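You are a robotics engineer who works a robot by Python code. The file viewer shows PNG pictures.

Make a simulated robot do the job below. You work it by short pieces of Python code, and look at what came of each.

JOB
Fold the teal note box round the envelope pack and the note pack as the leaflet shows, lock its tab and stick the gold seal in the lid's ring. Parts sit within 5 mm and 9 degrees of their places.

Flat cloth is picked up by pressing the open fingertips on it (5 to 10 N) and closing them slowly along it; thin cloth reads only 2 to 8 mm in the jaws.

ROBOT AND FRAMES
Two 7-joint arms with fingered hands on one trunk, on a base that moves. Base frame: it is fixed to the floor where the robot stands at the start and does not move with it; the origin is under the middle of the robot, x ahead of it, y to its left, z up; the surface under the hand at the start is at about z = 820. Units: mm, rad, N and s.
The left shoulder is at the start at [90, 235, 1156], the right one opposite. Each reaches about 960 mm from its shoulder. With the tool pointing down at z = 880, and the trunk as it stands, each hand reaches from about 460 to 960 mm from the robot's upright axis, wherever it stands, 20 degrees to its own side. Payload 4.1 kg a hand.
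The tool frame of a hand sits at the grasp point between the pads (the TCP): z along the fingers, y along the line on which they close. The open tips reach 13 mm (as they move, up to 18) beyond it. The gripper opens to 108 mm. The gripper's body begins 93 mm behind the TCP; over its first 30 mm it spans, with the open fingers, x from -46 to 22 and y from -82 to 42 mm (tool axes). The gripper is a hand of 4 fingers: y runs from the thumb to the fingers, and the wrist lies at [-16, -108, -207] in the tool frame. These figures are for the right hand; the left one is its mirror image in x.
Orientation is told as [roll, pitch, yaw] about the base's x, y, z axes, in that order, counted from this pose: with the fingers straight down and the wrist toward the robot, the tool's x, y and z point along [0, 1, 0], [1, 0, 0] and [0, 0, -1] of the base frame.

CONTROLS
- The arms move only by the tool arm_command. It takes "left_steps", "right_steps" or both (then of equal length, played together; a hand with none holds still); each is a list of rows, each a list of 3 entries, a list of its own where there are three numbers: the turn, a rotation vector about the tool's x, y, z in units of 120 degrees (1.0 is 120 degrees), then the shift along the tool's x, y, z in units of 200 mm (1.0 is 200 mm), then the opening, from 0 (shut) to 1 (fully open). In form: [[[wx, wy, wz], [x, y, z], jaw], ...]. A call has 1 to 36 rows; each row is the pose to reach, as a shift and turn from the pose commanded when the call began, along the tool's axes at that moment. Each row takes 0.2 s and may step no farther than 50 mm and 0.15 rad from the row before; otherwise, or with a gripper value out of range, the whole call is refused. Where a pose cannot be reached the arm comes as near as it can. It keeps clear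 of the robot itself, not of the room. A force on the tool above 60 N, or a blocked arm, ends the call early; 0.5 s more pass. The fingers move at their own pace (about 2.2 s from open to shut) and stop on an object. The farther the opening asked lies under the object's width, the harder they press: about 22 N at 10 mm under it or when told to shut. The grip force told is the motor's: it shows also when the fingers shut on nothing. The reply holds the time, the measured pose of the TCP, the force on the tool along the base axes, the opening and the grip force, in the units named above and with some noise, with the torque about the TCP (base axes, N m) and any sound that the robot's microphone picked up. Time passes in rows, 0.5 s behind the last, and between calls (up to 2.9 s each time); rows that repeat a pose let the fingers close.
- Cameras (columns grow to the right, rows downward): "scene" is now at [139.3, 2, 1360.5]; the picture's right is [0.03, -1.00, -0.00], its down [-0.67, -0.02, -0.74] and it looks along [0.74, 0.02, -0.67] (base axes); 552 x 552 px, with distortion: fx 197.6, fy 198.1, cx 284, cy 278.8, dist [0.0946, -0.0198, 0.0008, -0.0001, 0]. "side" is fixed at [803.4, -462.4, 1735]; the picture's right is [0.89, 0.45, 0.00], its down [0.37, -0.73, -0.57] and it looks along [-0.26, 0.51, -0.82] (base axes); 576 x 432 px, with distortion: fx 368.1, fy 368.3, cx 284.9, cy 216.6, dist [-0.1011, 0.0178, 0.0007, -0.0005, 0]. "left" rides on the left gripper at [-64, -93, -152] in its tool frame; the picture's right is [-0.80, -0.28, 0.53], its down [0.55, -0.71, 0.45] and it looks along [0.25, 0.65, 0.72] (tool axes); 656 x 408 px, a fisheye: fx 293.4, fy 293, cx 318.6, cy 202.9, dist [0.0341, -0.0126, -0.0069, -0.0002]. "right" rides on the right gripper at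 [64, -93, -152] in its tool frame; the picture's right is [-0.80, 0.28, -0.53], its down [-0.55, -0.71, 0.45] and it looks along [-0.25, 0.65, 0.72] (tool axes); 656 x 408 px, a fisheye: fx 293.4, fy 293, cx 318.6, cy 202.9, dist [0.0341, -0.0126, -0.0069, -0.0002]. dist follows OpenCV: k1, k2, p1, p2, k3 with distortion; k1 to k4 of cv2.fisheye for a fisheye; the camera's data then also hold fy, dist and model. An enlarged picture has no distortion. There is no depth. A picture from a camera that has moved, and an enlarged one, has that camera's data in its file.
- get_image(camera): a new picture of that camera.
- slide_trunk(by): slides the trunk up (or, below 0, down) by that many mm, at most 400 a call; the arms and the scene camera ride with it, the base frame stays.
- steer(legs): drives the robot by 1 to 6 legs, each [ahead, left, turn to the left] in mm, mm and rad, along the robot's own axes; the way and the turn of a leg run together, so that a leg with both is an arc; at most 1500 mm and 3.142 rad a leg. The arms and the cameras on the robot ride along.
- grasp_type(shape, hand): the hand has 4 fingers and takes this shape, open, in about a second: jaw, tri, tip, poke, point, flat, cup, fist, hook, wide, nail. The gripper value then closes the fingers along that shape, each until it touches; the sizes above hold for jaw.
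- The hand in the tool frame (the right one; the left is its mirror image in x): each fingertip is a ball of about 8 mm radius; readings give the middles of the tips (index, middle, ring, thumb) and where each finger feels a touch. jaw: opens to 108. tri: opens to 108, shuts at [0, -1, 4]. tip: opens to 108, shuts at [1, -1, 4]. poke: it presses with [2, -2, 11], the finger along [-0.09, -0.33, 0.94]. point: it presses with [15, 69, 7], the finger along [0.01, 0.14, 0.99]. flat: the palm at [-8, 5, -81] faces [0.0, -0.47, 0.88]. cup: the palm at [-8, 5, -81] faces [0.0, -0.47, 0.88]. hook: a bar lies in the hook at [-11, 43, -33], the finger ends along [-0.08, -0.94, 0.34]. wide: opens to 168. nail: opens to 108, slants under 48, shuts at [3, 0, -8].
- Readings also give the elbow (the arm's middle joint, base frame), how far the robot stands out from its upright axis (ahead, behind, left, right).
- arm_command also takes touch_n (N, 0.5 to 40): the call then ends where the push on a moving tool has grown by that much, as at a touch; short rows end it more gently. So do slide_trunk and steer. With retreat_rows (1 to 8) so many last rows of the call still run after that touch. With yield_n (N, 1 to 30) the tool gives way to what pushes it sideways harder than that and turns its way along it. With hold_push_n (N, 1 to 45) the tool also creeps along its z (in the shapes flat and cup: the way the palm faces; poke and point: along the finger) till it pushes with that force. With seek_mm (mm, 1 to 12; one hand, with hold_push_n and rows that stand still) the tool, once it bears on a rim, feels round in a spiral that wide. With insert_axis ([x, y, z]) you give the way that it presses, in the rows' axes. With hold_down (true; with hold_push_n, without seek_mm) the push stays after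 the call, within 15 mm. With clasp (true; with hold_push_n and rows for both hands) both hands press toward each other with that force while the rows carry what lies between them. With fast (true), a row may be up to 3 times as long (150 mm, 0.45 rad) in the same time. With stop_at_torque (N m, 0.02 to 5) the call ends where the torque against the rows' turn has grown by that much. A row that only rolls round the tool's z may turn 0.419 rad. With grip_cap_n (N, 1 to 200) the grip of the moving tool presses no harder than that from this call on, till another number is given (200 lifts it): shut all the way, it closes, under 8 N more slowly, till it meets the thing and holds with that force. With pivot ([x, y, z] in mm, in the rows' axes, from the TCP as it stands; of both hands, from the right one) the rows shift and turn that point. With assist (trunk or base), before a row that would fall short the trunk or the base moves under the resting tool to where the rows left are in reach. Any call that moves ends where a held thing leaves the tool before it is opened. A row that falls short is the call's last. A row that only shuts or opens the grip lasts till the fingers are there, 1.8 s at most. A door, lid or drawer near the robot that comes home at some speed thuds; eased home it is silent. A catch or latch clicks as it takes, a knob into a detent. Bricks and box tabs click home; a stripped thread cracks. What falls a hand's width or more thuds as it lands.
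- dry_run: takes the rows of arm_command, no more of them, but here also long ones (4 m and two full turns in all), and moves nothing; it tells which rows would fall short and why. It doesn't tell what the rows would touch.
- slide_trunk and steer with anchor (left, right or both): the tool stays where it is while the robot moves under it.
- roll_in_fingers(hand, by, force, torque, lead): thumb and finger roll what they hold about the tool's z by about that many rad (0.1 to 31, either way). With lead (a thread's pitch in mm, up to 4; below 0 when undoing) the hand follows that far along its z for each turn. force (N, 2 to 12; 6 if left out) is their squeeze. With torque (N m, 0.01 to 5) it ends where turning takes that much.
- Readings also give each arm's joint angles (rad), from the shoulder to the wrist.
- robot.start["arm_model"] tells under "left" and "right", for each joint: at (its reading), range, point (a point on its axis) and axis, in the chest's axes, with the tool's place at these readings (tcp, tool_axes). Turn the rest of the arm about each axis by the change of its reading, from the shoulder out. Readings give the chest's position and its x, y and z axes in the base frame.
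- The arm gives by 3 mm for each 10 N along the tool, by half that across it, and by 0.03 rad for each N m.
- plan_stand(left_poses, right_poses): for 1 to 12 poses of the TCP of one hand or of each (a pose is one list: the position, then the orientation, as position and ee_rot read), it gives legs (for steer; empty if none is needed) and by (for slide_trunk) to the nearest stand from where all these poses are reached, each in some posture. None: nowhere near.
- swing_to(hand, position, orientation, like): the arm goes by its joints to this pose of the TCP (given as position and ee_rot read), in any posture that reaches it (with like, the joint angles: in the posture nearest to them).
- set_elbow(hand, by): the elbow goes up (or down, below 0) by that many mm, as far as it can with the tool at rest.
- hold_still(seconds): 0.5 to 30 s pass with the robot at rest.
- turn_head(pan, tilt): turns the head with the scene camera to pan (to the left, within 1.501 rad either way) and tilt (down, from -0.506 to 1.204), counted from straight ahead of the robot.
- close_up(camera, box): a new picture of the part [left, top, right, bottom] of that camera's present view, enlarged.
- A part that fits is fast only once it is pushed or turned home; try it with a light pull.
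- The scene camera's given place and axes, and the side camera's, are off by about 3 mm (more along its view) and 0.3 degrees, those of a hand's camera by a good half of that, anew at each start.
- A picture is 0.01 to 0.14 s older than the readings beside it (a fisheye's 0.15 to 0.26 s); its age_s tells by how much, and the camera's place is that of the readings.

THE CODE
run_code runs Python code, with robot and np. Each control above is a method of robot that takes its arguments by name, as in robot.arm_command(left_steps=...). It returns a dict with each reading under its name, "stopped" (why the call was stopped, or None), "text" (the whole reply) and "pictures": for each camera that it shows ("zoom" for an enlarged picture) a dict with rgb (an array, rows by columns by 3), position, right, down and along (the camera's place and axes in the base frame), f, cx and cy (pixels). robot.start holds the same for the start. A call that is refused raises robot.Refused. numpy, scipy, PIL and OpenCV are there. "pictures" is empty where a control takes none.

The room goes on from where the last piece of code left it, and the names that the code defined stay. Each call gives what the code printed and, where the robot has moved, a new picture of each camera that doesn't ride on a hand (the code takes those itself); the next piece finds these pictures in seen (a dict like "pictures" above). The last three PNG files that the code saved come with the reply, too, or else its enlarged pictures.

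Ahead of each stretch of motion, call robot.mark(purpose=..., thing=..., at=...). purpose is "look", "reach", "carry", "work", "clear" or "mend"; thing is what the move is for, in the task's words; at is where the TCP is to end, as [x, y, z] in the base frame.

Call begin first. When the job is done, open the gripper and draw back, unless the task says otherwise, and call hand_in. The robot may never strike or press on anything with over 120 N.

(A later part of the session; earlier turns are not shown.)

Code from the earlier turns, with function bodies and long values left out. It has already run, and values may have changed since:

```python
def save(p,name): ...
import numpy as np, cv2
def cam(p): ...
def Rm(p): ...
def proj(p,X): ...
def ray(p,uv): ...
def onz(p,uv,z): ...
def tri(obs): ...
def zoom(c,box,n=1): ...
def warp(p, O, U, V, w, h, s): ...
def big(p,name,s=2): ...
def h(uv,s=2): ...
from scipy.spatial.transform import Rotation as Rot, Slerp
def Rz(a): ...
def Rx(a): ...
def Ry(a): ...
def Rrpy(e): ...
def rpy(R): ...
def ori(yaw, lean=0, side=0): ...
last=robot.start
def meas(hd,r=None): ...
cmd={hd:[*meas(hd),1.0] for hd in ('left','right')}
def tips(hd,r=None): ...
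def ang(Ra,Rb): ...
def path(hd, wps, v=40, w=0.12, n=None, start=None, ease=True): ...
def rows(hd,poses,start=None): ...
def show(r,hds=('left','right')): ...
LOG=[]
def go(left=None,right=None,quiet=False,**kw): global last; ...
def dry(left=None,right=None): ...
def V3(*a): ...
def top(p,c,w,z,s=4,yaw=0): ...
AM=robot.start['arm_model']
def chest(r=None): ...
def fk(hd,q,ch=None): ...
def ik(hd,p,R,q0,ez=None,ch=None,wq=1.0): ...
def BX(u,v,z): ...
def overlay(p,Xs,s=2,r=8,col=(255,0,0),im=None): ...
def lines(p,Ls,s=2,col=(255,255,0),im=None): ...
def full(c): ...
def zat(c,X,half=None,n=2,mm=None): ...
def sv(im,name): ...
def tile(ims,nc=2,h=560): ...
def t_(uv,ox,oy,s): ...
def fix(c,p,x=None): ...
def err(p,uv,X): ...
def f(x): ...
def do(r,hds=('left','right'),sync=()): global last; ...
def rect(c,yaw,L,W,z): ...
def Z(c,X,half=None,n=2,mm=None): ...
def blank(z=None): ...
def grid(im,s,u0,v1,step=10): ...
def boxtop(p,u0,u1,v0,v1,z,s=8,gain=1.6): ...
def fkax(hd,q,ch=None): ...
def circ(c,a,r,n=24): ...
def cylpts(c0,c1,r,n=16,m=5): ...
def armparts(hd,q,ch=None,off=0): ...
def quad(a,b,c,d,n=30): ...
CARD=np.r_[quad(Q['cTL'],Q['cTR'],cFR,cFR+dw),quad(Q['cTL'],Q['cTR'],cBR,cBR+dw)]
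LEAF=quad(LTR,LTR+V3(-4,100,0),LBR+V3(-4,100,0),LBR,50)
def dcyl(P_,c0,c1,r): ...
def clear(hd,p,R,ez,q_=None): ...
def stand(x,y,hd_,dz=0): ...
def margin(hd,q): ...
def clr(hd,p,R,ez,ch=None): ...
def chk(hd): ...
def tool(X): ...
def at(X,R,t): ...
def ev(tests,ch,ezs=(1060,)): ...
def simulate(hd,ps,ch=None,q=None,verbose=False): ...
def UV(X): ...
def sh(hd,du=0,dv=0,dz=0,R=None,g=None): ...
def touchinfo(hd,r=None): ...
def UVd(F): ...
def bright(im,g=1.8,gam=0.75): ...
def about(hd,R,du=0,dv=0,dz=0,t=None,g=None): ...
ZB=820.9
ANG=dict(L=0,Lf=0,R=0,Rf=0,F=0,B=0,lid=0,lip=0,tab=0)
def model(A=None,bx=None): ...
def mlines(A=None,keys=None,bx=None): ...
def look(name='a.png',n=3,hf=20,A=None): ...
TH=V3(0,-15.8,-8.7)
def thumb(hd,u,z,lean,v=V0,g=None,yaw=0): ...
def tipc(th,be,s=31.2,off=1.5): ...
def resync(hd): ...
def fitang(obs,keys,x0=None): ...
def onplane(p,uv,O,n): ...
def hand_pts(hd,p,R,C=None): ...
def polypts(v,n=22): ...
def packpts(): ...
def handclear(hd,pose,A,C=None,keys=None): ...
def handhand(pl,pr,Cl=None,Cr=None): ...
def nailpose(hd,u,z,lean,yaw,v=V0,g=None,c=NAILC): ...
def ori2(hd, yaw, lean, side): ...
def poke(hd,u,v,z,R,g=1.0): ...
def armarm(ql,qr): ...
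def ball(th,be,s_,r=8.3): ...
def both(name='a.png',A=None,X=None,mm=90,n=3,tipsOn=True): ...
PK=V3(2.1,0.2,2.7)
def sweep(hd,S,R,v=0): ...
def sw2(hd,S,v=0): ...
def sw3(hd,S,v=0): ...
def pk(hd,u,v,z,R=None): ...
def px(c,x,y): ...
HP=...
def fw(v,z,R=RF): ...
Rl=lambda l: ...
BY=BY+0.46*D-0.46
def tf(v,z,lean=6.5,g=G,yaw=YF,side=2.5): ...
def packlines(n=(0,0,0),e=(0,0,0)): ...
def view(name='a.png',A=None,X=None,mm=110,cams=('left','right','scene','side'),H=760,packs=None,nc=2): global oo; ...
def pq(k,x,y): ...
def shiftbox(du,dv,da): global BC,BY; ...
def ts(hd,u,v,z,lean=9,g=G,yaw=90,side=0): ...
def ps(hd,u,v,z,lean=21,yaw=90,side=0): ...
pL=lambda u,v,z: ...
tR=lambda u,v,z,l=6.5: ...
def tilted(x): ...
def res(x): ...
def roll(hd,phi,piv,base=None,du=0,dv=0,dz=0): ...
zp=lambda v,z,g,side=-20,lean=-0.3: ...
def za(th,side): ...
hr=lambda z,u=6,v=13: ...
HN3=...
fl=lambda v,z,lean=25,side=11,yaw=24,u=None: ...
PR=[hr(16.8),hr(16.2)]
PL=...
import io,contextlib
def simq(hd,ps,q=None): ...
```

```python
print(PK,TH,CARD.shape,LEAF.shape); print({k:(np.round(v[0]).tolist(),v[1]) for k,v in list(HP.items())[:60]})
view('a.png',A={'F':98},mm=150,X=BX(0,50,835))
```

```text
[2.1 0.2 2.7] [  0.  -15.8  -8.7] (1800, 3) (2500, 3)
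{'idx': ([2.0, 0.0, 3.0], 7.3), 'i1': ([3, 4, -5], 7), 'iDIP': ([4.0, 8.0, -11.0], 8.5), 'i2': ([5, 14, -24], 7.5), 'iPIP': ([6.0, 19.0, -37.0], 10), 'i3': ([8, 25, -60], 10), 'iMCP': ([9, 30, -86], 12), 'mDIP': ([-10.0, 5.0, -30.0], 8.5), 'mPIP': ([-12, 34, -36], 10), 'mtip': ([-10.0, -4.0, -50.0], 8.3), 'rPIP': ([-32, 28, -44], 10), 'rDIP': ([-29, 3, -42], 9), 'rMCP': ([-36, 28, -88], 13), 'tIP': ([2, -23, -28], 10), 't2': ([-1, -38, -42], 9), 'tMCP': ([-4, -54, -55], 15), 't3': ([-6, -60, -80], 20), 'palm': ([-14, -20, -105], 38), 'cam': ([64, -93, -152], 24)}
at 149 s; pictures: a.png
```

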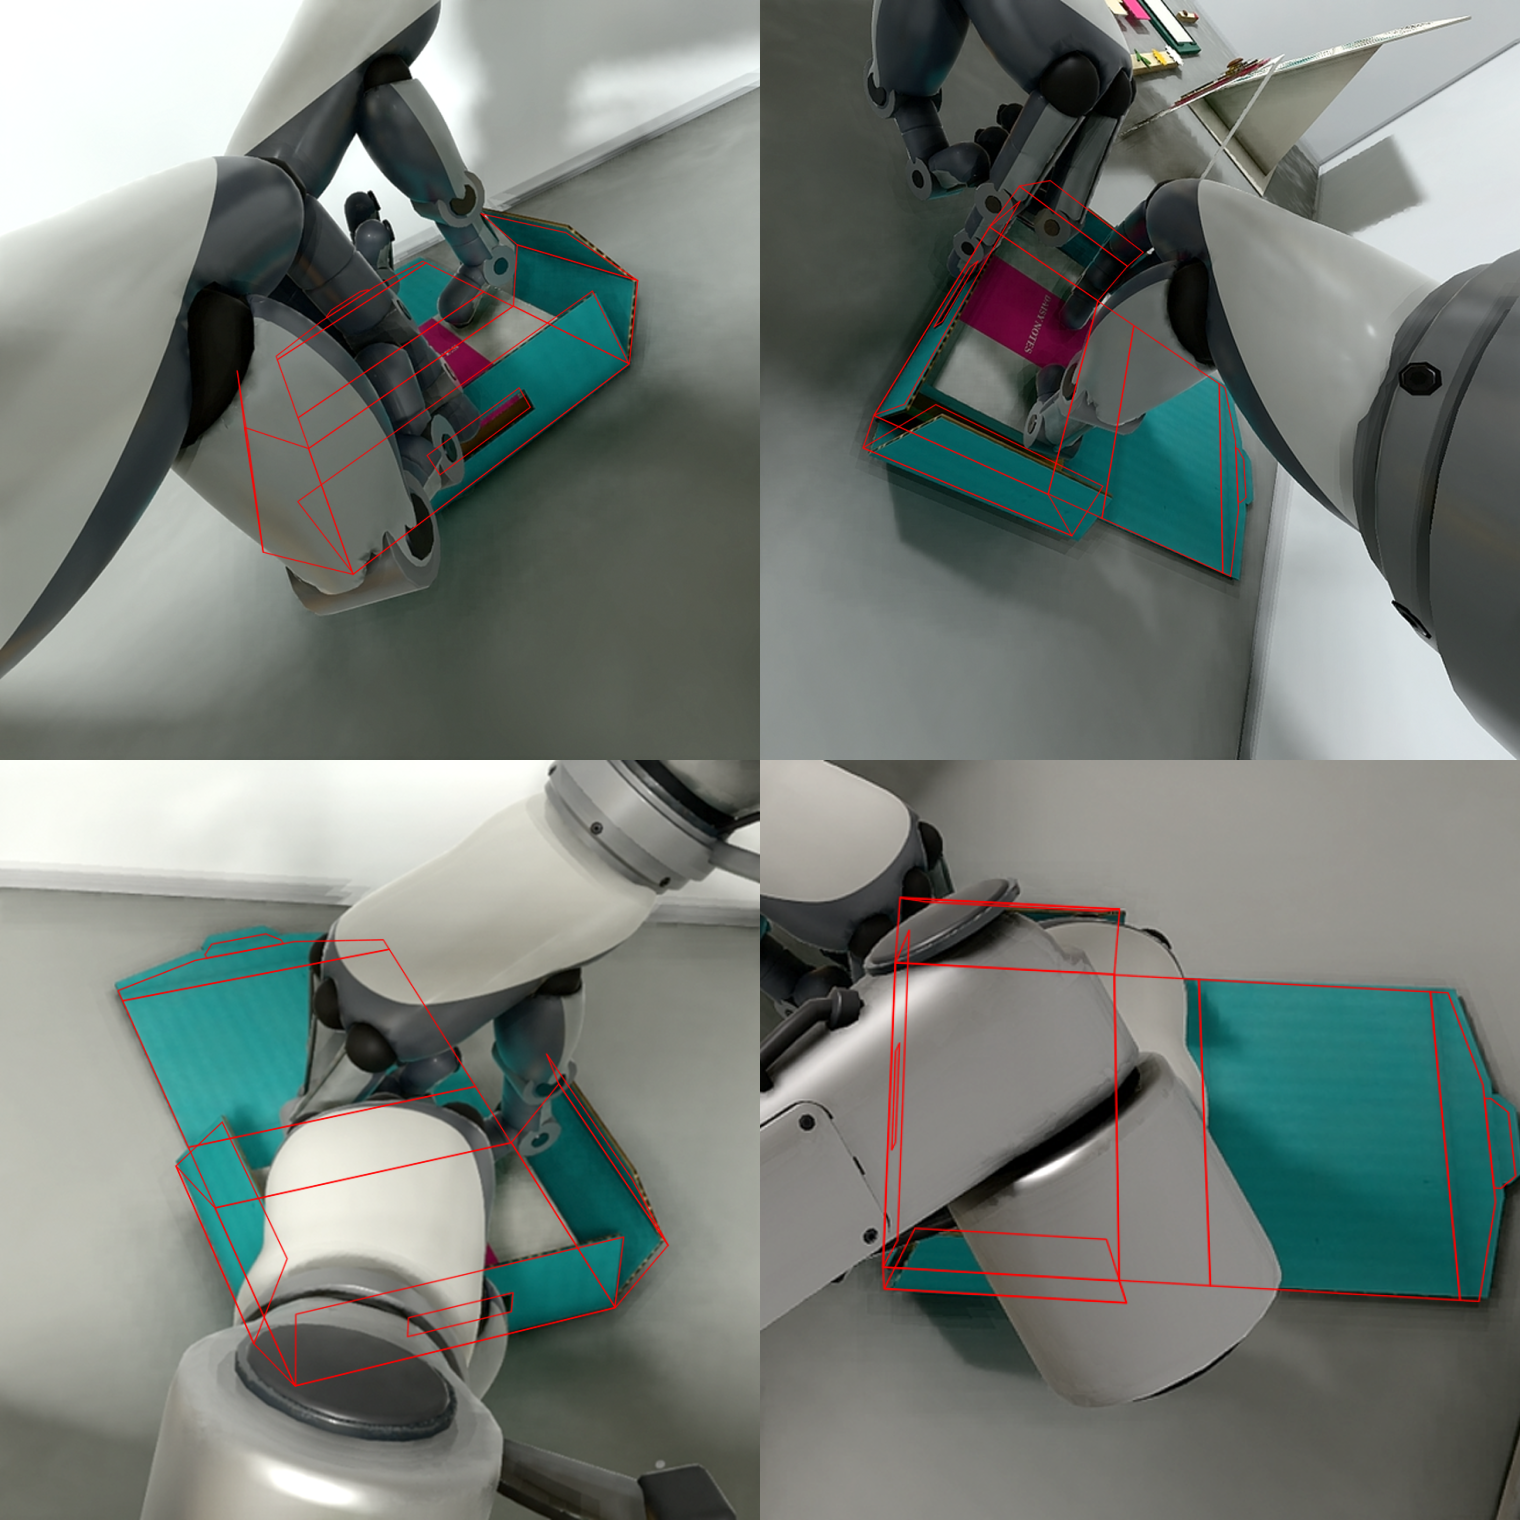

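```python
a=robot.get_image(camera='scene')['pictures']['scene']; b=robot.get_image(camera='side')['pictures']['side']
import cv2
from PIL import Image
A_=cv2.resize(a['rgb'],None,fx=1.8,fy=1.8,interpolation=cv2.INTER_CUBIC); B_=cv2.resize(b['rgb'],None,fx=2.3,fy=2.3,interpolation=cv2.INTER_CUBIC)
Image.fromarray(A_).save('s1.png'); Image.fromarray(B_).save('s2.png')
show(last)
print(CARD.min(0),CARD.max(0),LEAF.min(0),LEAF.max(0))
print(UV(CARD).min(0),UV(CARD).max(0),UV(LEAF).min(0),UV(LEAF).max(0))
```

```text
t 148.9 stopped: None
left p [674.0, -148.8, 852.2] rpy [-12.1 -24.9   4.8] F [-1.5, -0.4, 1.0] open 0.0 grip 0.1 elb [486.7, 231.5, 968.3]
   tips [[-1.9, 1.6, 4.7], [9.7, -4.8, -51.2], [26.5, -8.2, -60.3], [-6.5, -4.2, -43.8]] err [ 0.9 -0.8  0.4] 0.41 q [1.042, 0.422, -1.508, 2.028, -0.086, -1.597, 1.883]
right p [738.3, -139.0, 847.4] rpy [ -2.   -0.9 111.3] F [0.8, -3.1, 20.6] open 23.4 grip 0.1 elb [555.2, -484.8, 1100.3]
   tips [[1.5, 18.8, -7.3], [-9.0, -3.0, -50.9], [-27.2, -7.4, -59.8], [-0.3, -20.0, -9.5]] err [ 1.2 -0.6 10.3] 0.41 q [1.237, 0.798, -1.175, 1.569, 1.957, -1.11, -1.007]
  > left_mean force: [-1.57, -1.18, 1.02]
  > left_touch: [[3.0, 9.3, 3.8], -, -, -]
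  > right_mean force: [0.79, -2.72, 20.32]
  > right_touch: [[5.1, 16.2, 0.2], -, -, [5.2, -15.6, 0.1]]
  > left joints allow a turn about the tool's z of: [3.665, -0.873]
[623.56 120.08 820.  ] [733.2  230.28 959.55] [610.22 367.16 827.81] [ 766.5   472.44 1084.7 ]
[-371.8   19.2  820. ] [-238.2  149.5  959.6] [-599.9  102.2  827.8] [-450.7  280.2 1084.7]
at 149 s; pictures: s1.png, s2.png
```

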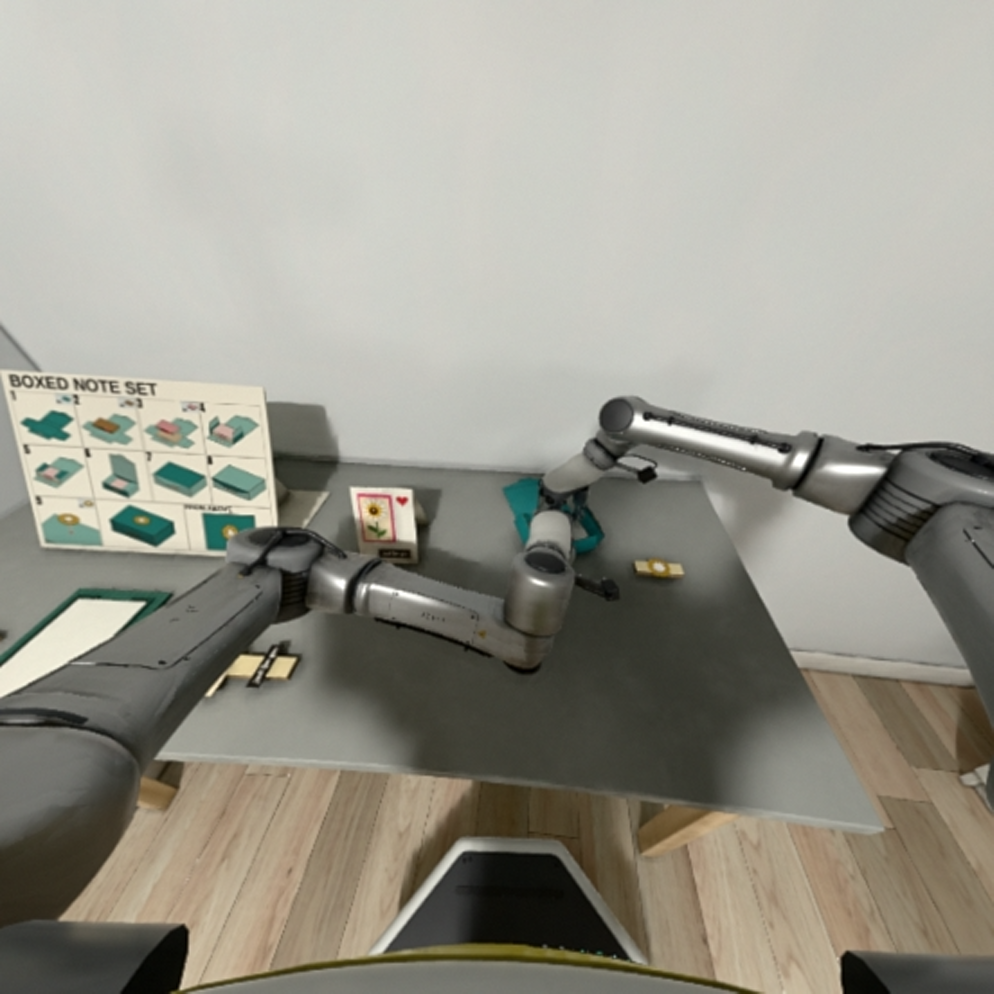

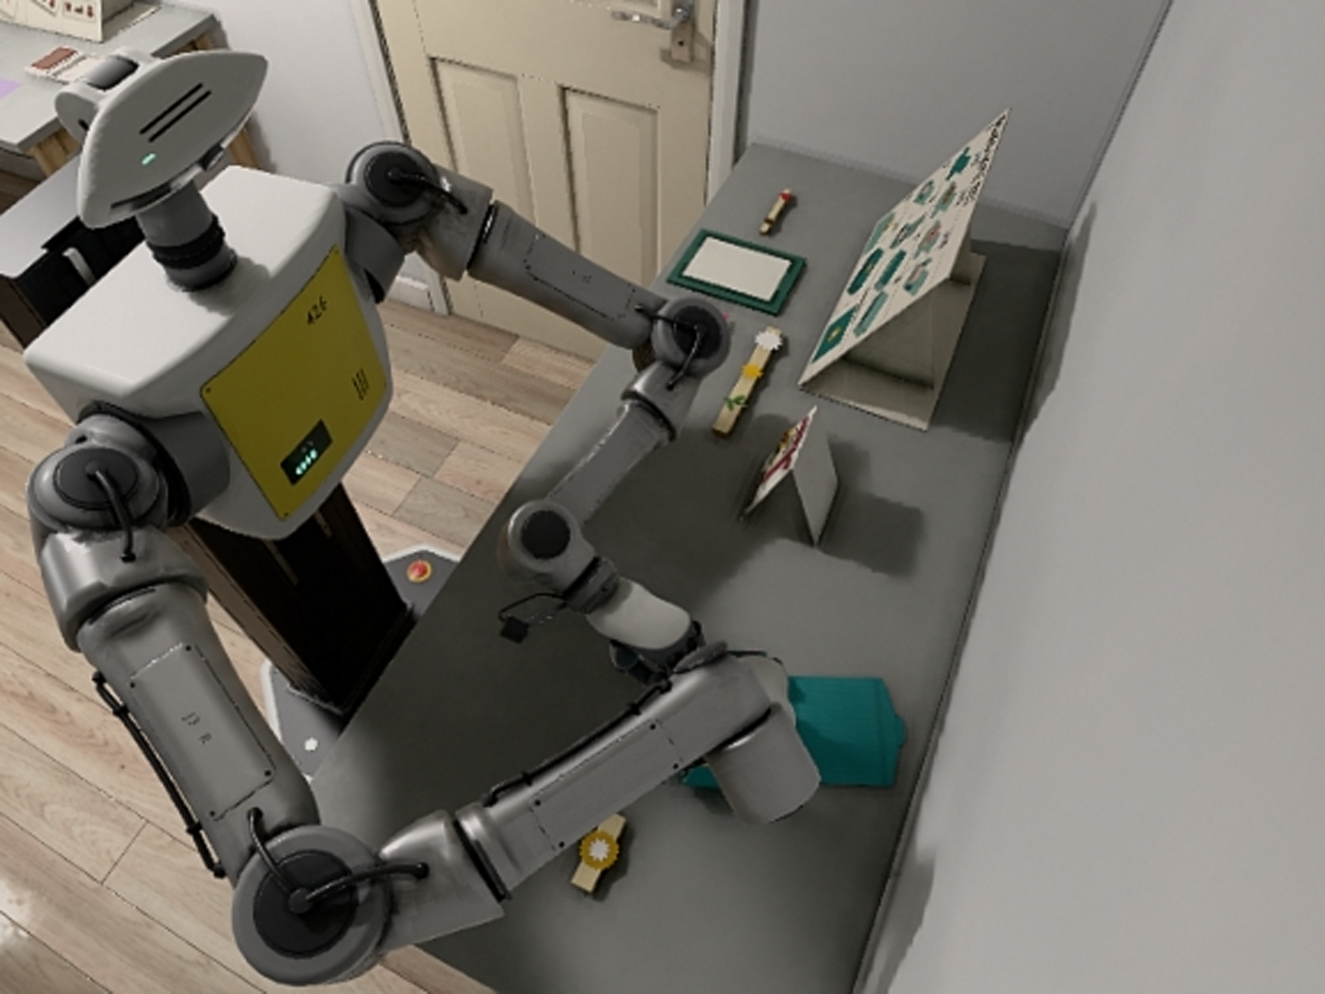

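```python
print(np.array(AM['left']['range']).round(2).tolist())
ql0=np.array(last['left_joint angles']); qr0=np.array(last['right_joint angles'])
pr_now=(meas('right')[0],meas('right')[1],0.2)
FD=V3(0.09,-0.33,0.94); FD/=np.linalg.norm(FD)
def clr(hd,qq):
    pr=armparts(hd,qq); al=np.concatenate([cylpts(*v) for v in pr.values()])
    return round(min(dcyl(CARD,*v) for v in pr.values())), round(al[:,2].min()-820), round(935-al[:,0].max())
def UVdir(d): d=np.asarray(d)@Rz(BY); return np.array([-d[1],d[0],d[2]])
for yaw,lean,side in [(10,15,18),(15,15,18),(20,15,18),(25,15,18),(15,20,18),(25,20,18),(20,10,18),(30,10,22),(35,15,20),(45,15,22)]:
    P_=poke('left',-69,166,7,ori2('left',yaw,lean,side))
    f=UVdir(P_[1]@FD)
    o=[]
    for ez in (None,1060,1120):
        q=ql0.copy()
        for t in np.linspace(0.2,1,5):
            pp=cmd['left'][0]*(1-t)+P_[0]*t; RR=Slerp([0,1],Rot.from_matrix([cmd['left'][1],P_[1]]))(t).as_matrix()
            q,e,J=ik('left',pp,RR,q,ez)
        if ez: 
            for _ in range(6): q,e,J=ik('left',P_[0],P_[1],q,ez)
        o.append((clr('left',q),round(J[3][2]),round(e,1),round(margin('left',q),2),armarm(q,qr0)[0]))
    print((yaw,lean,side),'finger slope u %.0f v %.0f'%(np.degrees(np.arctan2(f[0],-f[2])),np.degrees(np.arctan2(f[1],-f[2]))),'hh %.0f'%handhand(P_,pr_now,HP,HN3),o)
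```

```text
[[-1.15, 2.97], [-0.4, 2.57], [-2.57, 2.57], [0.03, 2.51], [-2.86, 2.86], [-2.01, 2.01], [-3.0, 3.0]]
(10, 15, 18) finger slope u 12 v -7 hh 31 [((44, 63, 107), 1008, np.float64(0.0), np.float64(0.89), 38), ((38, 63, 107), 1060, np.float64(0.0), np.float64(0.88), 38), ((33, 63, 107), 1120, np.float64(0.0), np.float64(0.72), 38)]
(15, 15, 18) finger slope u 11 v -8 hh 40 [((36, 63, 104), 1015, np.float64(0.0), np.float64(0.88), 49), ((30, 63, 104), 1060, np.float64(0.0), np.float64(0.88), 49), ((22, 63, 104), 1120, np.float64(0.0), np.float64(0.76), 49)]
(20, 15, 18) finger slope u 11 v -9 hh 50 [((27, 63, 100), 1023, np.float64(0.0), np.float64(0.89), 61), ((21, 63, 100), 1060, np.float64(0.0), np.float64(0.89), 61), ((10, 63, 100), 1120, np.float64(0.0), np.float64(0.77), 61)]
(25, 15, 18) finger slope u 10 v -9 hh 61 [((17, 63, 95), 1032, np.float64(0.0), np.float64(0.9), 72), ((12, 63, 95), 1060, np.float64(0.0), np.float64(0.9), 72), ((-4, 63, 95), 1120, np.float64(0.0), np.float64(0.77), 72)]
(15, 20, 18) finger slope u 13 v -3 hh 31 [((38, 49, 114), 1005, np.float64(0.0), np.float64(0.88), 50), ((31, 50, 114), 1060, np.float64(0.0), np.float64(0.87), 50), ((23, 52, 114), 1120, np.float64(0.0), np.float64(0.64), 50)]
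(25, 20, 18) finger slope u 12 v -5 hh 55 [((18, 49, 106), 1019, np.float64(0.0), np.float64(0.89), 74), ((9, 49, 106), 1060, np.float64(0.0), np.float64(0.9), 74), ((-9, 52, 106), 1120, np.float64(0.0), np.float64(0.69), 74)]
(20, 10, 18) finger slope u 9 v -13 hh 59 [((25, 65, 89), 1035, np.float64(0.0), np.float64(0.9), 62), ((21, 65, 89), 1060, np.float64(0.0), np.float64(0.9), 62), ((11, 65, 89), 1120, np.float64(0.0), np.float64(0.82), 62)]
(30, 10, 22) finger slope u 10 v -17 hh 88 [((-2, 61, 78), 1055, np.float64(0.0), np.float64(0.94), 94), ((-3, 61, 78), 1060, np.float64(0.0), np.float64(0.94), 94), ((-21, 61, 78), 1120, np.float64(0.0), np.float64(0.81), 94)]
(35, 15, 20) finger slope u 10 v -12 hh 87 [((-9, 61, 84), 1053, np.float64(0.0), np.float64(0.94), 100), ((-12, 61, 84), 1060, np.float64(0.0), np.float64(0.94), 100), ((-27, 61, 84), 1120, np.float64(0.0), np.float64(0.76), 100)]
(45, 15, 22) finger slope u 9 v -15 hh 114 [((-27, 59, 69), 1088, np.float64(0.0), np.float64(0.95), 126), ((-21, 59, 69), 1060, np.float64(0.0), np.float64(0.99), 126), ((-35, 59, 69), 1120, np.float64(0.0), np.float64(0.74), 126)]
at 149 s; pictures: none, as the robot has not moved
```

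```python
RL=ori2('left',20,20,19)
print('finger dir',UVdir(RL@FD).round(2))
NN=V3(0,0.94,0.33); NN=NN-FD*(NN@FD); NN/=np.linalg.norm(NN); NX=np.cross(NN,FD)
for L in (5,7):
  for sx in (-5,5): print(L,sx,UVdir(RL@(8.2*NN+L*FD+sx*NX)).round(1))
pl=lambda u,v,z,R=None: poke('left',u,v,z,RL if R is None else R)
w1=path('left',[fl(-60,29),fl(-73,30),poke('left',-45,-85,62,ori2('left',23,23,15)),pl(-112,-25,92),pl(-108,75,75),pl(-86,150,32),pl(-76,166,11)],v=30)
print(len(w1))
for i,P_ in enumerate(w1):
    print(i,UV(P_[0]+P_[1]@(PK*V3(-1,1,1)))[0]-[0,0,ZB],'hh %.0f'%handhand(P_,pr_now,HP,HN3),handclear('left',P_,{},HP))
q=simulate('left',w1)
qq=ql0
mm=[]
for P_ in w1:
    qq,_,_=ik('left',P_[0],P_[1],qq); mm.append(armarm(qq,qr0)[0])
print(mm)
dry(left=w1)
```

```text
finger dir [ 0.23 -0.07 -0.97]
5 -5 [ 8.5  5.7 -3.6]
5 5 [-0.6  9.  -6. ]
7 -5 [ 8.9  5.6 -5.5]
7 5 [-0.2  8.9 -7.9]
17
0 [ -8.  -53.5  29. ] hh 26 idx 3.9 | pack idx 9.4 | low 23.0
1 [ -7.6 -66.6  29.3] hh 38 idx -3.9 | pack idx 22.5 | low 23.3
2 [-15.2 -80.7  35.7] hh 47 idx 10.5 | pack idx 37.4 | low 29.7
3 [-38.8 -86.5  57.2] hh 52 idx 30.0 | pack idx 50.9 | low 51.2
4 [-59.6 -76.7  70.9] hh 56 idx 37.7 | pack idx 52.8 | low 64.9
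5 [-83.5 -58.2  82.6] hh 67 idx 33.3 | pack idx 60.2 | low 76.6
6 [-104.1  -37.    90.4] hh 68 idx 45.6 | pack idx 74.9 | low 84.4
7 [-114.6  -17.5   91.7] hh 68 idx 54.6 | pack idx 82.8 | low 85.7
8 [-116.9    9.2   88.7] hh 64 idx 54.8 | pack idx 82.2 | low 82.7
9 [-114.3   40.5   83.2] hh 65 idx 50.1 | pack idx 76.6 | low 77.2
10 [-109.1   70.3   76.3] hh 75 idx 52.2 | pack idx 75.1 | low 70.3
11 [-103.    95.9   67.3] hh 81 idx 61.6 | pack idx 80.3 | low 61.3
12 [-96.2 121.1  53.7] hh 86 idx 56.4 | pack tIP 85.4 | low 47.7
13 [-88.7 143.3  37.7] hh 72 idx 39.0 | pack tMCP 84.2 | low 31.7
14 [-82.3 157.1  24.2] hh 61 idx 24.3 | pack tMCP 81.7 | low 18.2
15 [-77.6 163.9  14.4] hh 55 idx 13.9 | pack tMCP 80.4 | low 8.4
16 [-76. 166.  11.] hh 53 idx 10.5 | pack tMCP 80.1 | low 5.0
left 17 rows; min card,leaf,low,wall,margin,-err [ 27.81 138.8   52.42 113.86   0.18  -0.  ] end [ 28. 139.  52. 114.] [ 0.99  0.67 -1.28  1.65  0.12 -0.93  1.78] [456. 321. 996.]
[72, 84, 100, 117, 121, 125, 131, 133, 127, 120, 116, 115, 100, 84, 75, 71, 70]
every row is in reach
left fingertips at the last pose, as now bent (base frame): [[848.0, -3.0, 831.0], [822.0, 23.0, 874.0], [814.0, 41.0, 875.0], [825.0, 6.0, 873.0]]
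at 149 s; pictures: scene, side
```

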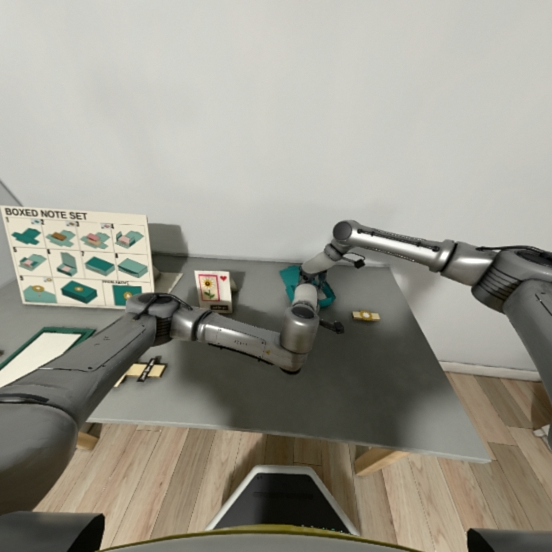

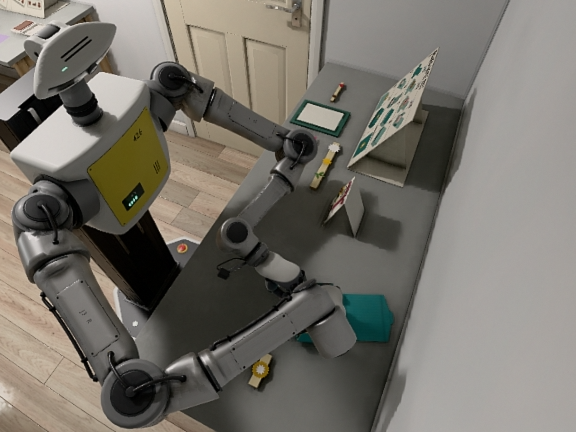

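```python
for r in LOG:
    for hd in ('left','right'):
        t=r.get(hd+'_touch')
        if t is not None and r.get(hd+'_shape','')=='poke':
            p,R=meas(hd,r)
            mx=V3(1 if hd=='right' else -1,1,1)
            print(r['time_s'],hd,str(t)[:70],'tip',r[hd+'_fingertips'][0],'ball',(UV(p+R@(PK*mx))[0]-[0,0,ZB]).round(1),'F',UVd(r.get(hd+'_mean force',r[hd+'_ft_force'])),'fdir',UVdir(R@(FD*mx*V3(-1,1,1))).round(2))
```

```text
90.0 right [[5.5, 4.2, 12.7], None, None, None] tip [2.1, -0.1, 2.8] ball [39.3 -3.7 52.1] F [ 0.05 -0.13  0.9 ] fdir [-0.29 -0.02 -0.96]
92.5 left [[-4.4, 2.4, 11.4], None, None, None] tip [-2.7, -0.5, 3.0] ball [-60.1  -3.3  38.9] F [-0.2  0.3  0.4] fdir [ 0.19  0.21 -0.96]
92.5 right [[6.1, 4.1, 11.5], None, None, None] tip [2.1, -0.1, 2.8] ball [62.  -5.4 37. ] F [-0.14  0.17  0.4 ] fdir [-0.19  0.22 -0.96]
95.8 left [[-2.4, -2.5, 9.9], None, None, None] tip [-2.9, 1.4, 4.3] ball [-27.   -3.1  39.8] F [-0.26 -0.1   1.1 ] fdir [ 0.18  0.22 -0.96]
95.8 right [[2.3, -3.6, 8.7], None, None, None] tip [1.8, 1.1, 3.0] ball [28.4 -3.2 40.1] F [ 0.26 -0.66 -0.6 ] fdir [-0.18  0.22 -0.96]
97.9 left [[-5.3, 4.0, 11.9], None, None, None] tip [-1.5, 1.0, 2.5] ball [-56.6  -2.3  36.2] F [-0.83  0.36  4.4 ] fdir [ 0.19  0.22 -0.96]
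97.9 right [[5.3, 5.2, 11.6], None, None, None] tip [2.2, 2.6, 4.3] ball [56.1 -2.4 38. ] F [0.42 0.47 1.9 ] fdir [-0.18  0.22 -0.96]
101.0 left [[-0.6, -3.9, 7.9], None, None, None] tip [-2.7, 0.0, 3.2] ball [-25.9  -1.7  36.6] F [-0.18  0.14  1.3 ] fdir [ 0.18  0.22 -0.96]
101.0 right [[0.5, -4.2, 8.4], None, None, None] tip [1.8, -0.3, 2.2] ball [27.4 -3.2 36.9] F [0.49 0.98 0.83] fdir [-0.18  0.22 -0.96]
102.8 left [[-0.8, -3.3, 7.5], None, None, None] tip [-1.8, -0.2, 3.8] ball [-33.3  -3.   36.3] F [-0.02  0.45  2.2 ] fdir [ 0.18  0.22 -0.96]
102.8 right [[1.3, -5.5, 6.8], None, None, None] tip [2.9, -2.1, 1.8] ball [33.4 -4.5 36.7] F [-0.8  -0.09  0.2 ] fdir [-0.18  0.22 -0.96]
105.3 left [[-0.8, 0.8, 10.0], None, None, None] tip [-1.6, 4.5, 5.3] ball [-34.7  -2.2  36.7] F [-0.38 -0.38  0.9 ] fdir [ 0.18  0.22 -0.96]
105.3 right [[0.3, -4.0, 7.7], None, None, None] tip [2.0, 0.2, 3.3] ball [36.6 -3.6 38.3] F [ 0.09 -0.04  1.5 ] fdir [-0.18  0.22 -0.96]
106.5 left [[-0.6, -3.3, 8.7], None, None, None] tip [-1.7, -0.1, 2.7] ball [-54.3  -4.   36.7] F [0.29 0.42 2.1 ] fdir [ 0.18  0.22 -0.96]
106.5 right [[1.3, -0.6, 8.9], None, None, None] tip [1.7, 3.4, 2.9] ball [54.  -3.8 37.1] F [-0.76  0.77  1.6 ] fdir [-0.18  0.22 -0.96]
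110.7 left [[-7.2, 2.1, 11.9], None, None, None] tip [-3.2, 0.0, 3.1] ball [-10.   11.8  33.6] F [-0.69  0.35  6.84] fdir [-0.13  0.03 -0.99]
110.7 right [[5.5, 1.7, 10.6], None, None, None] tip [3.6, 0.4, 3.2] ball [ 12.2 -92.9   6.2] F [ 0.79 -0.36  2.16] fdir [ 0.05  0.1  -0.99]
113.4 left [[-5.4, 4.4, 11.8], None, None, None] tip [-2.5, 0.9, 4.0] ball [-10.1  11.9  33.4] F [-0.71 -0.13  7.3 ] fdir [-0.13  0.03 -0.99]
115.6 left [[-4.5, 3.4, 11.1], None, None, None] tip [-1.8, 0.5, 3.5] ball [-9.7 10.3 34. ] F [-0.21 -0.24 11.7 ] fdir [-0.13  0.03 -0.99]
116.5 left [[-4.7, 3.6, 11.6], None, None, None] tip [-1.8, 0.5, 3.5] ball [-9.6 10.  34.4] F [-0.96  0.31 12.7 ] fdir [-0.13  0.03 -0.99]
120.0 left [[-4.7, 4.1, 12.1], None, None, None] tip [-1.8, 0.5, 3.5] ball [-8.8 10.6 34.4] F [ 1.    1.15 13.42] fdir [-0.12  0.03 -0.99]
122.1 left [[-6.0, -3.5, 8.6], None, None, None] tip [-4.5, -6.4, 1.3] ball [-8.9 12.7 32.7] F [ 1.83  2.69 10.4 ] fdir [-0.13  0.03 -0.99]
126.2 left [[-5.0, 4.6, 12.3], None, None, None] tip [-1.7, 0.5, 3.4] ball [-71.6 -70.6   5.8] F [-0.86  0.09  4.55] fdir [-0.01  0.29 -0.96]
128.0 left [[-5.4, 0.0, 9.3], None, None, None] tip [-3.5, -3.0, 2.1] ball [-64.6 -70.4   7.3] F [-3.51  0.68  5.44] fdir [-0.01  0.29 -0.96]
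128.8 left [[-6.1, 2.8, 11.2], None, None, None] tip [-3.0, -1.4, 3.2] ball [-68.3 -65.4  23.6] F [-4.76 -0.66  0.4 ] fdir [-0.01  0.29 -0.96]
134.0 left [[-5.7, 4.1, 11.2], None, None, None] tip [-2.0, -0.1, 2.6] ball [-30.1 -14.2  33.6] F [-0.11 -0.54  6.2 ] fdir [-0.1   0.02 -0.99]
136.2 left [[-5.8, 3.8, 10.7], None, None, None] tip [-2.0, -0.1, 2.6] ball [-30.2 -14.1  33.6] F [-0.5  -0.26  5.67] fdir [-0.1   0.02 -0.99]
137.7 left [[-1.4, 1.1, 11.2], None, None, None] tip [-2.5, 3.7, 4.3] ball [-30.3 -14.4  33.9] F [ 0.14 -0.17  0.3 ] fdir [-0.1   0.02 -0.99]
142.4 left [[1.2, 1.0, 9.9], None, None, None] tip [-2.5, -0.2, 3.3] ball [ -7.6 -88.6   5.5] F [ 0.04 -0.5   3.36] fdir [ 0.14  0.05 -0.99]
144.5 left [[2.3, 0.4, 8.3], None, None, None] tip [-3.0, -1.8, 1.7] ball [ -6.5 -82.    6.2] F [-0.33 -3.89  3.53] fdir [ 0.15  0.08 -0.99]
146.2 left [[2.7, -0.5, 9.4], None, None, None] tip [-3.2, -3.4, 1.5] ball [ -6.5 -77.6  17.9] F [-1.45 -9.84  1.6 ] fdir [ 0.16  0.09 -0.98]
148.9 left [[3.0, 9.3, 3.8], None, None, None] tip [-1.9, 1.6, 4.7] ball [ -6.9 -48.8  29.4] F [ 0.46 -1.91  1.02] fdir [ 0.13  0.06 -0.99]
at 149 s; pictures: none, as the robot has not moved
```

```python
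RL=ori2('left',20,20,16)
print(UVdir(RL@FD).round(2))
w0=[fl(-54,29),fl(-61,29.3)]
w1=w0+path('left',[fl(-72,31),poke('left',-42,-84,58,ori2('left',23,23,14)),pl(-104,-30,84),pl(-104,75,68),pl(-86,148,30),pl(-76,166,10)],v=30,start=w0[-1])
print(len(w1),min(handhand(P_,pr_now,HP,HN3) for P_ in w1)); q=simulate('left',w1)
robot.mark(purpose='reach',thing='lid of the note box',at=[float(x) for x in w1[-1][0]])
r=go(left=w1)
view('a.png',X=[BX(-62,160,823),BX(-62,160,823),BX(0,40,830),BX(-40,120,823)],mm=[45,60,150,90])
```

```text
[ 0.18 -0.05 -0.98]
18 26.672283630282074
left 18 rows; min card,leaf,low,wall,margin,-err [ 33.6  141.37  54.88 113.51   0.2   -0.  ] end [ 34. 141.  55. 114.] [ 1.01  0.66 -1.3   1.65  0.13 -0.97  1.76] [ 462.  317. 1001.]
t 152.8 stopped: None
left p [844.2, -0.1, 832.4] rpy [-17.1 -19.3   9.3] F [0.4, -0.2, 0.1] open 0.0 grip 0.1 elb [462.5, 319.0, 1002.3]
   tips [[-1.8, 0.0, 3.9], [9.7, -4.8, -51.2], [26.5, -8.2, -60.3], [-6.5, -4.2, -43.8]] err [ 0.8 -0.5 -0.3] 0.17 q [1.012, 0.668, -1.306, 1.667, 0.126, -0.979, 1.768]
  > right_touch: [[5.1, 16.8, -0.1], -, -, [4.8, -15.8, -0.2]]
  > left joints allow a turn about the tool's z of: [6.283, -2.618]
at 153 s; pictures: scene, side, a.png
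```

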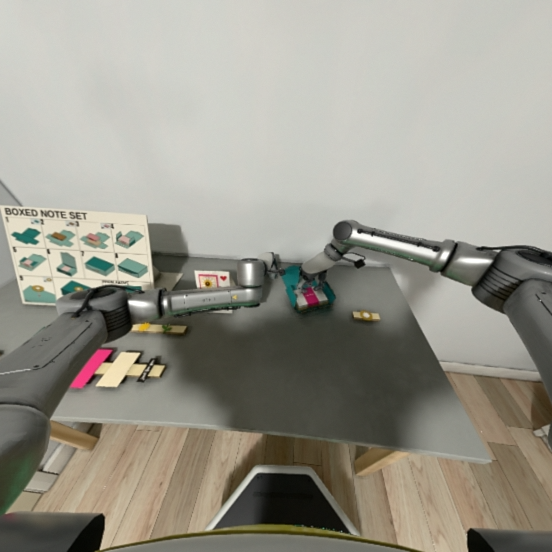

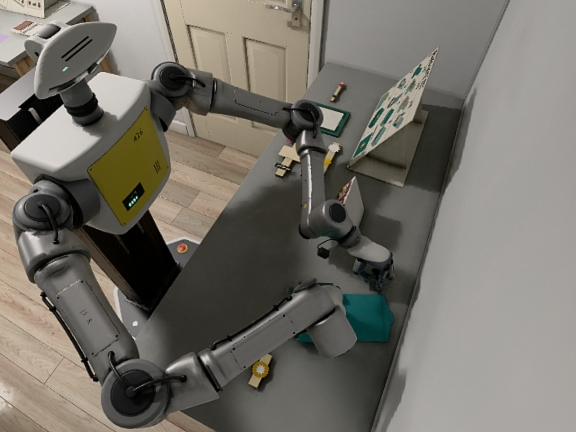

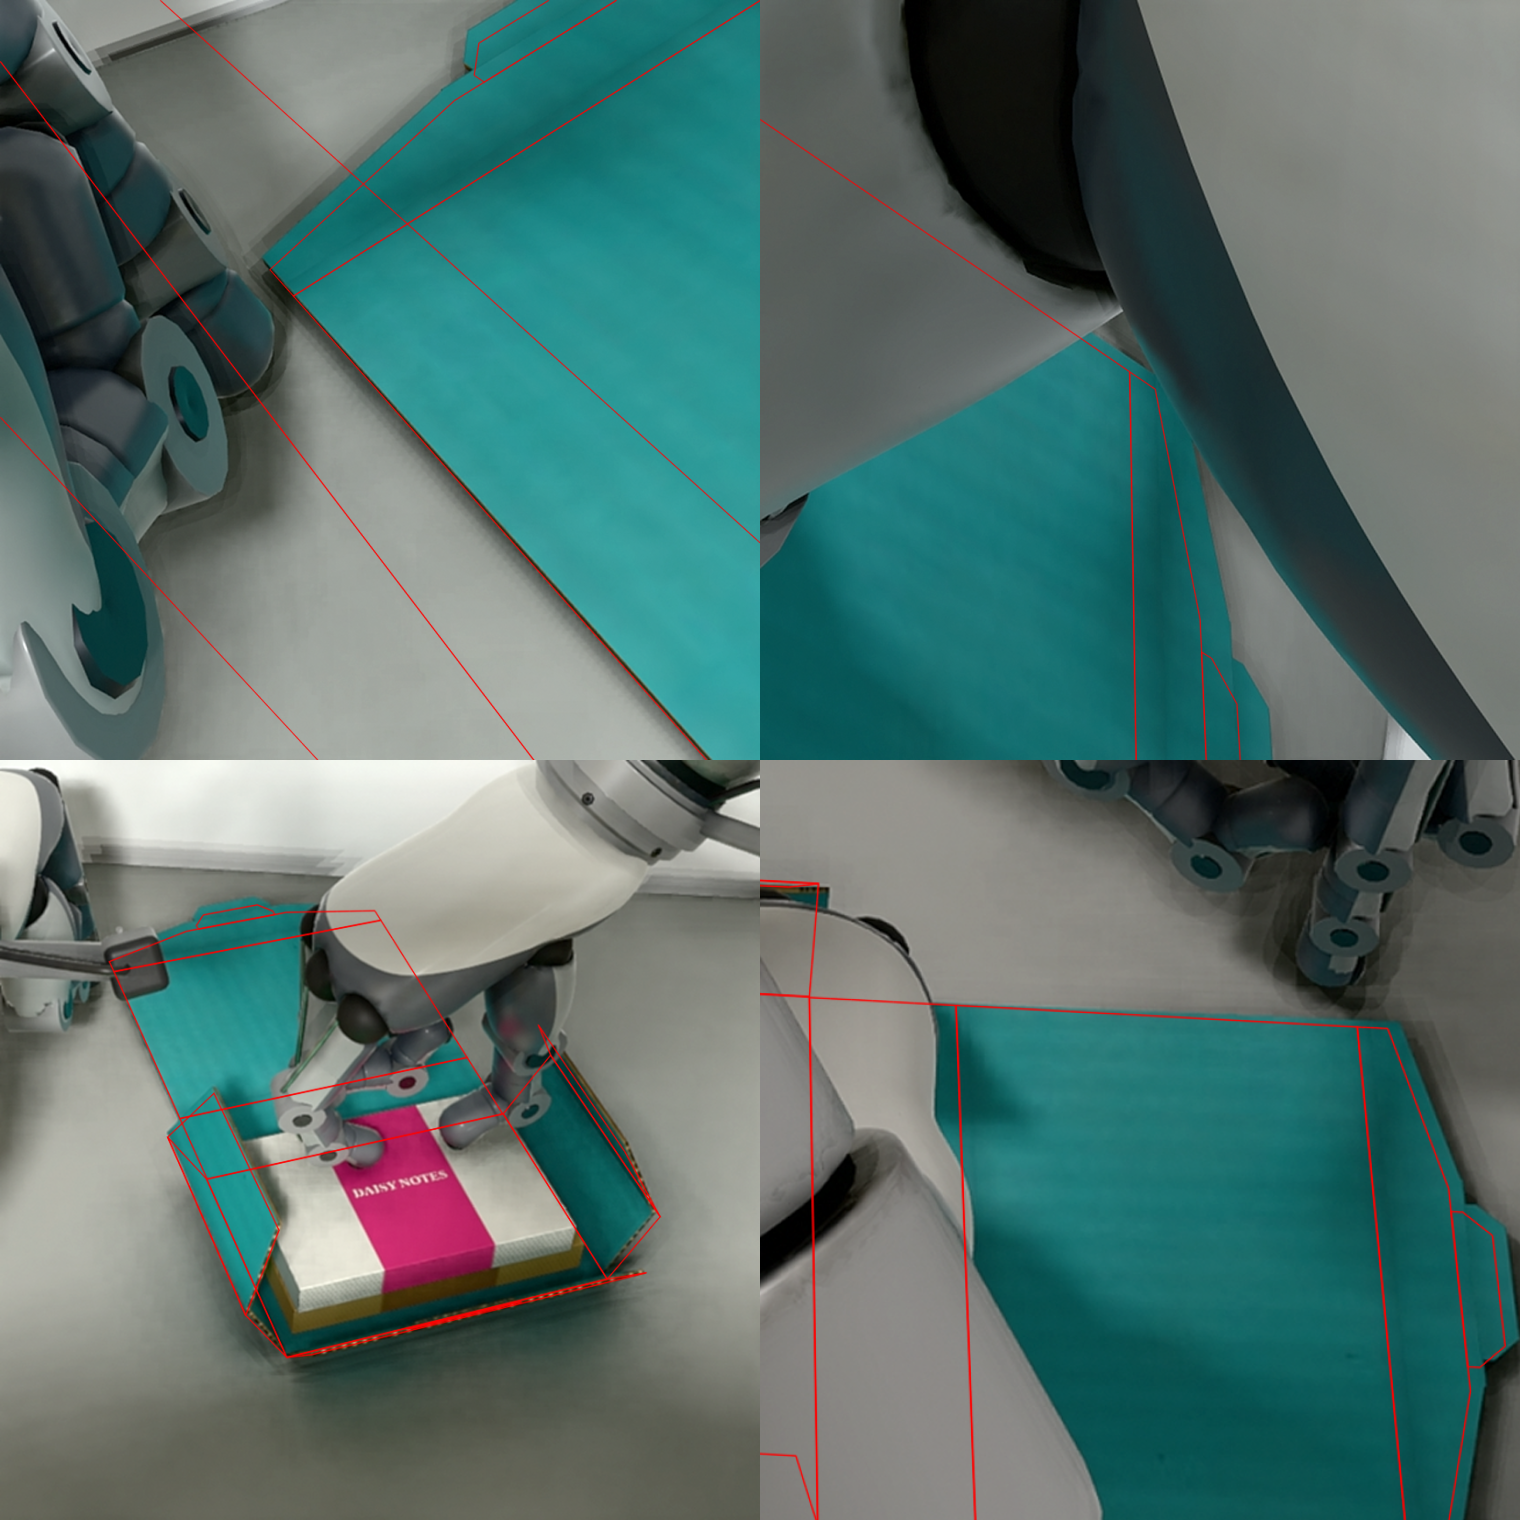

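```python
X,res=tri([pq('a',261,261),pq('d',1402,1021)]); print(UV(X)-[0,0,ZB],res)
X,res=tri([pq('a',261,261),pq('d',1402,1021),pq('b',1155,372)]); print(UV(X)-[0,0,ZB],res)
X,res=tri([pq('a',468,31),pq('d',1478,1204),pq('b',1243,664)]); print(UV(X)-[0,0,ZB],res)
view('a.png',X=[BX(-64,170,823),BX(-64,170,823)],mm=[22,25],cams=('left','side'),H=760)
print(UV(meas('left')[0]+meas('left')[1]@(PK*V3(-1,1,1)))-[0,0,ZB])
```

```text
[[-62.8 184.    0.4]] [1. 1.]
[[-63.8 182.8   0.5]] [1.5 1.8 2.4]
[[-16.7 195.4   6.1]] [0.8 1.  1. ]
[[-75.2 166.5   9.7]]
at 153 s; pictures: a.png
```

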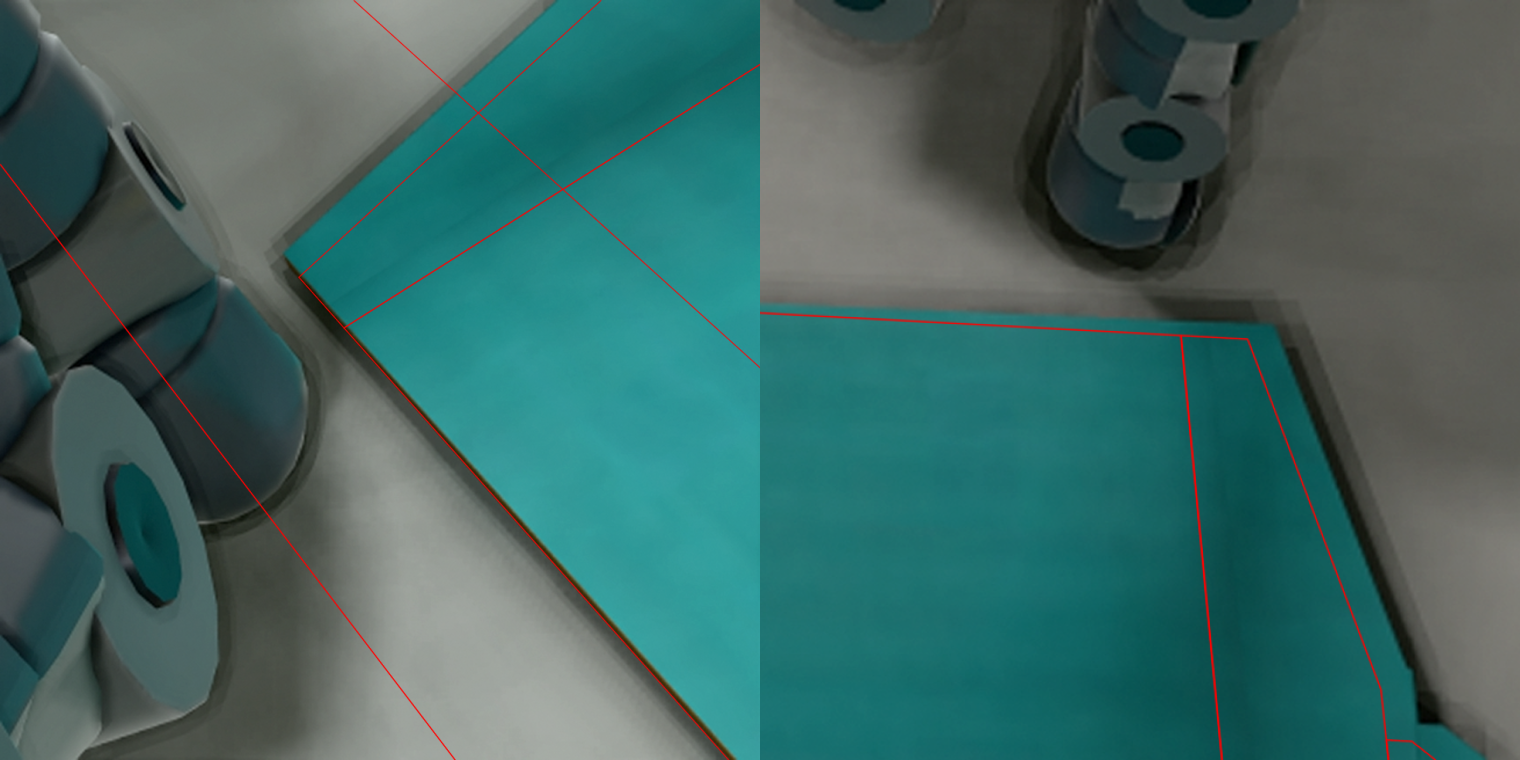

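```python
RL=ori2('left',20,20,11)
print(UVdir(RL@FD).round(3))
for sx in (-4.5,4.5): print(sx,UVdir(RL@(6.2*NN+6.5*FD+sx*NX)).round(1))
w=[poke('left',-74.5,167,7.2,ori2('left',20,20,13.5)),pl(-73,168,5.0),pl(-71,168,4.9),pl(-69,168,4.9),pl(-67.3,168,4.9),pl(-67.3,168,4.9),pl(-67.3,168,4.9),pl(-67.3,168,4.9)]
print(handhand(w[-1],pr_now,HP,HN3)); simulate('left',w)
robot.mark(purpose='work',thing='lid of the note box',at=[float(x) for x in w[-1][0]])
r=go(left=w); touchinfo('left'); touchinfo('right')
print(UV(meas('left')[0]+meas('left')[1]@(PK*V3(-1,1,1)))-[0,0,ZB])
view('a.png',X=[BX(-64,170,823),BX(-64,170,823)],mm=[22,25],cams=('left','side'),H=760)
```

```text
[ 0.1  -0.02 -0.99]
-4.5 [ 7.   4.1 -5.9]
4.5 [-1.5  7.2 -6.9]
25.732991405086025
left 8 rows; min card,leaf,low,wall,margin,-err [ 34.65 142.91  54.62 107.64   0.87  -0.  ] end [ 37. 148.  55. 108.] [ 1.05  0.63 -1.35  1.62  0.15 -1.03  1.72] [ 475.  301. 1008.]
t 154.9 stopped: None
left p [849.3, -6.9, 829.7] rpy [-11.9 -20.    7.4] F [-4.1, 1.9, 3.7] open 0.0 grip 0.2 elb [477.3, 304.9, 1008.0]
   tips [[-1.8, 0.0, 3.9], [9.7, -4.8, -51.2], [26.5, -8.2, -60.3], [-6.5, -4.2, -43.8]] err [ 0.6 -0.   1.9] 0.46 q [1.047, 0.63, -1.337, 1.634, 0.136, -1.038, 1.717]
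  > left_mean force: [-2.08, 2.78, 3.0]
  > left_touch: [[0.4, 2.1, 10.9], -, -, -]
  > right_mean force: [0.79, -3.17, 20.94]
  > right_touch: [[4.4, 15.8, -0.1], -, -, [6.5, -15.3, 0.4]]
  > left joints allow a turn about the tool's z of: [2.618, -2.443]
left tips uv [[-67.0, 168.8, 826.5], [-77.7, 150.8, 869.8]] touch [[0.4, 2.1, 10.9], None, None, None] F(u,v,z) [-3.38 -0.8   3.  ]
right tips uv [[-13.3, 12.2, 854.5], [24.3, 13.4, 856.8]] touch [[4.4, 15.8, -0.1], None, None, [6.5, -15.3, 0.4]] F(u,v,z) [ 3.22 -0.54 20.94]
[[-67.1 168.5   6.8]]
at 155 s; pictures: scene, side, a.png
```

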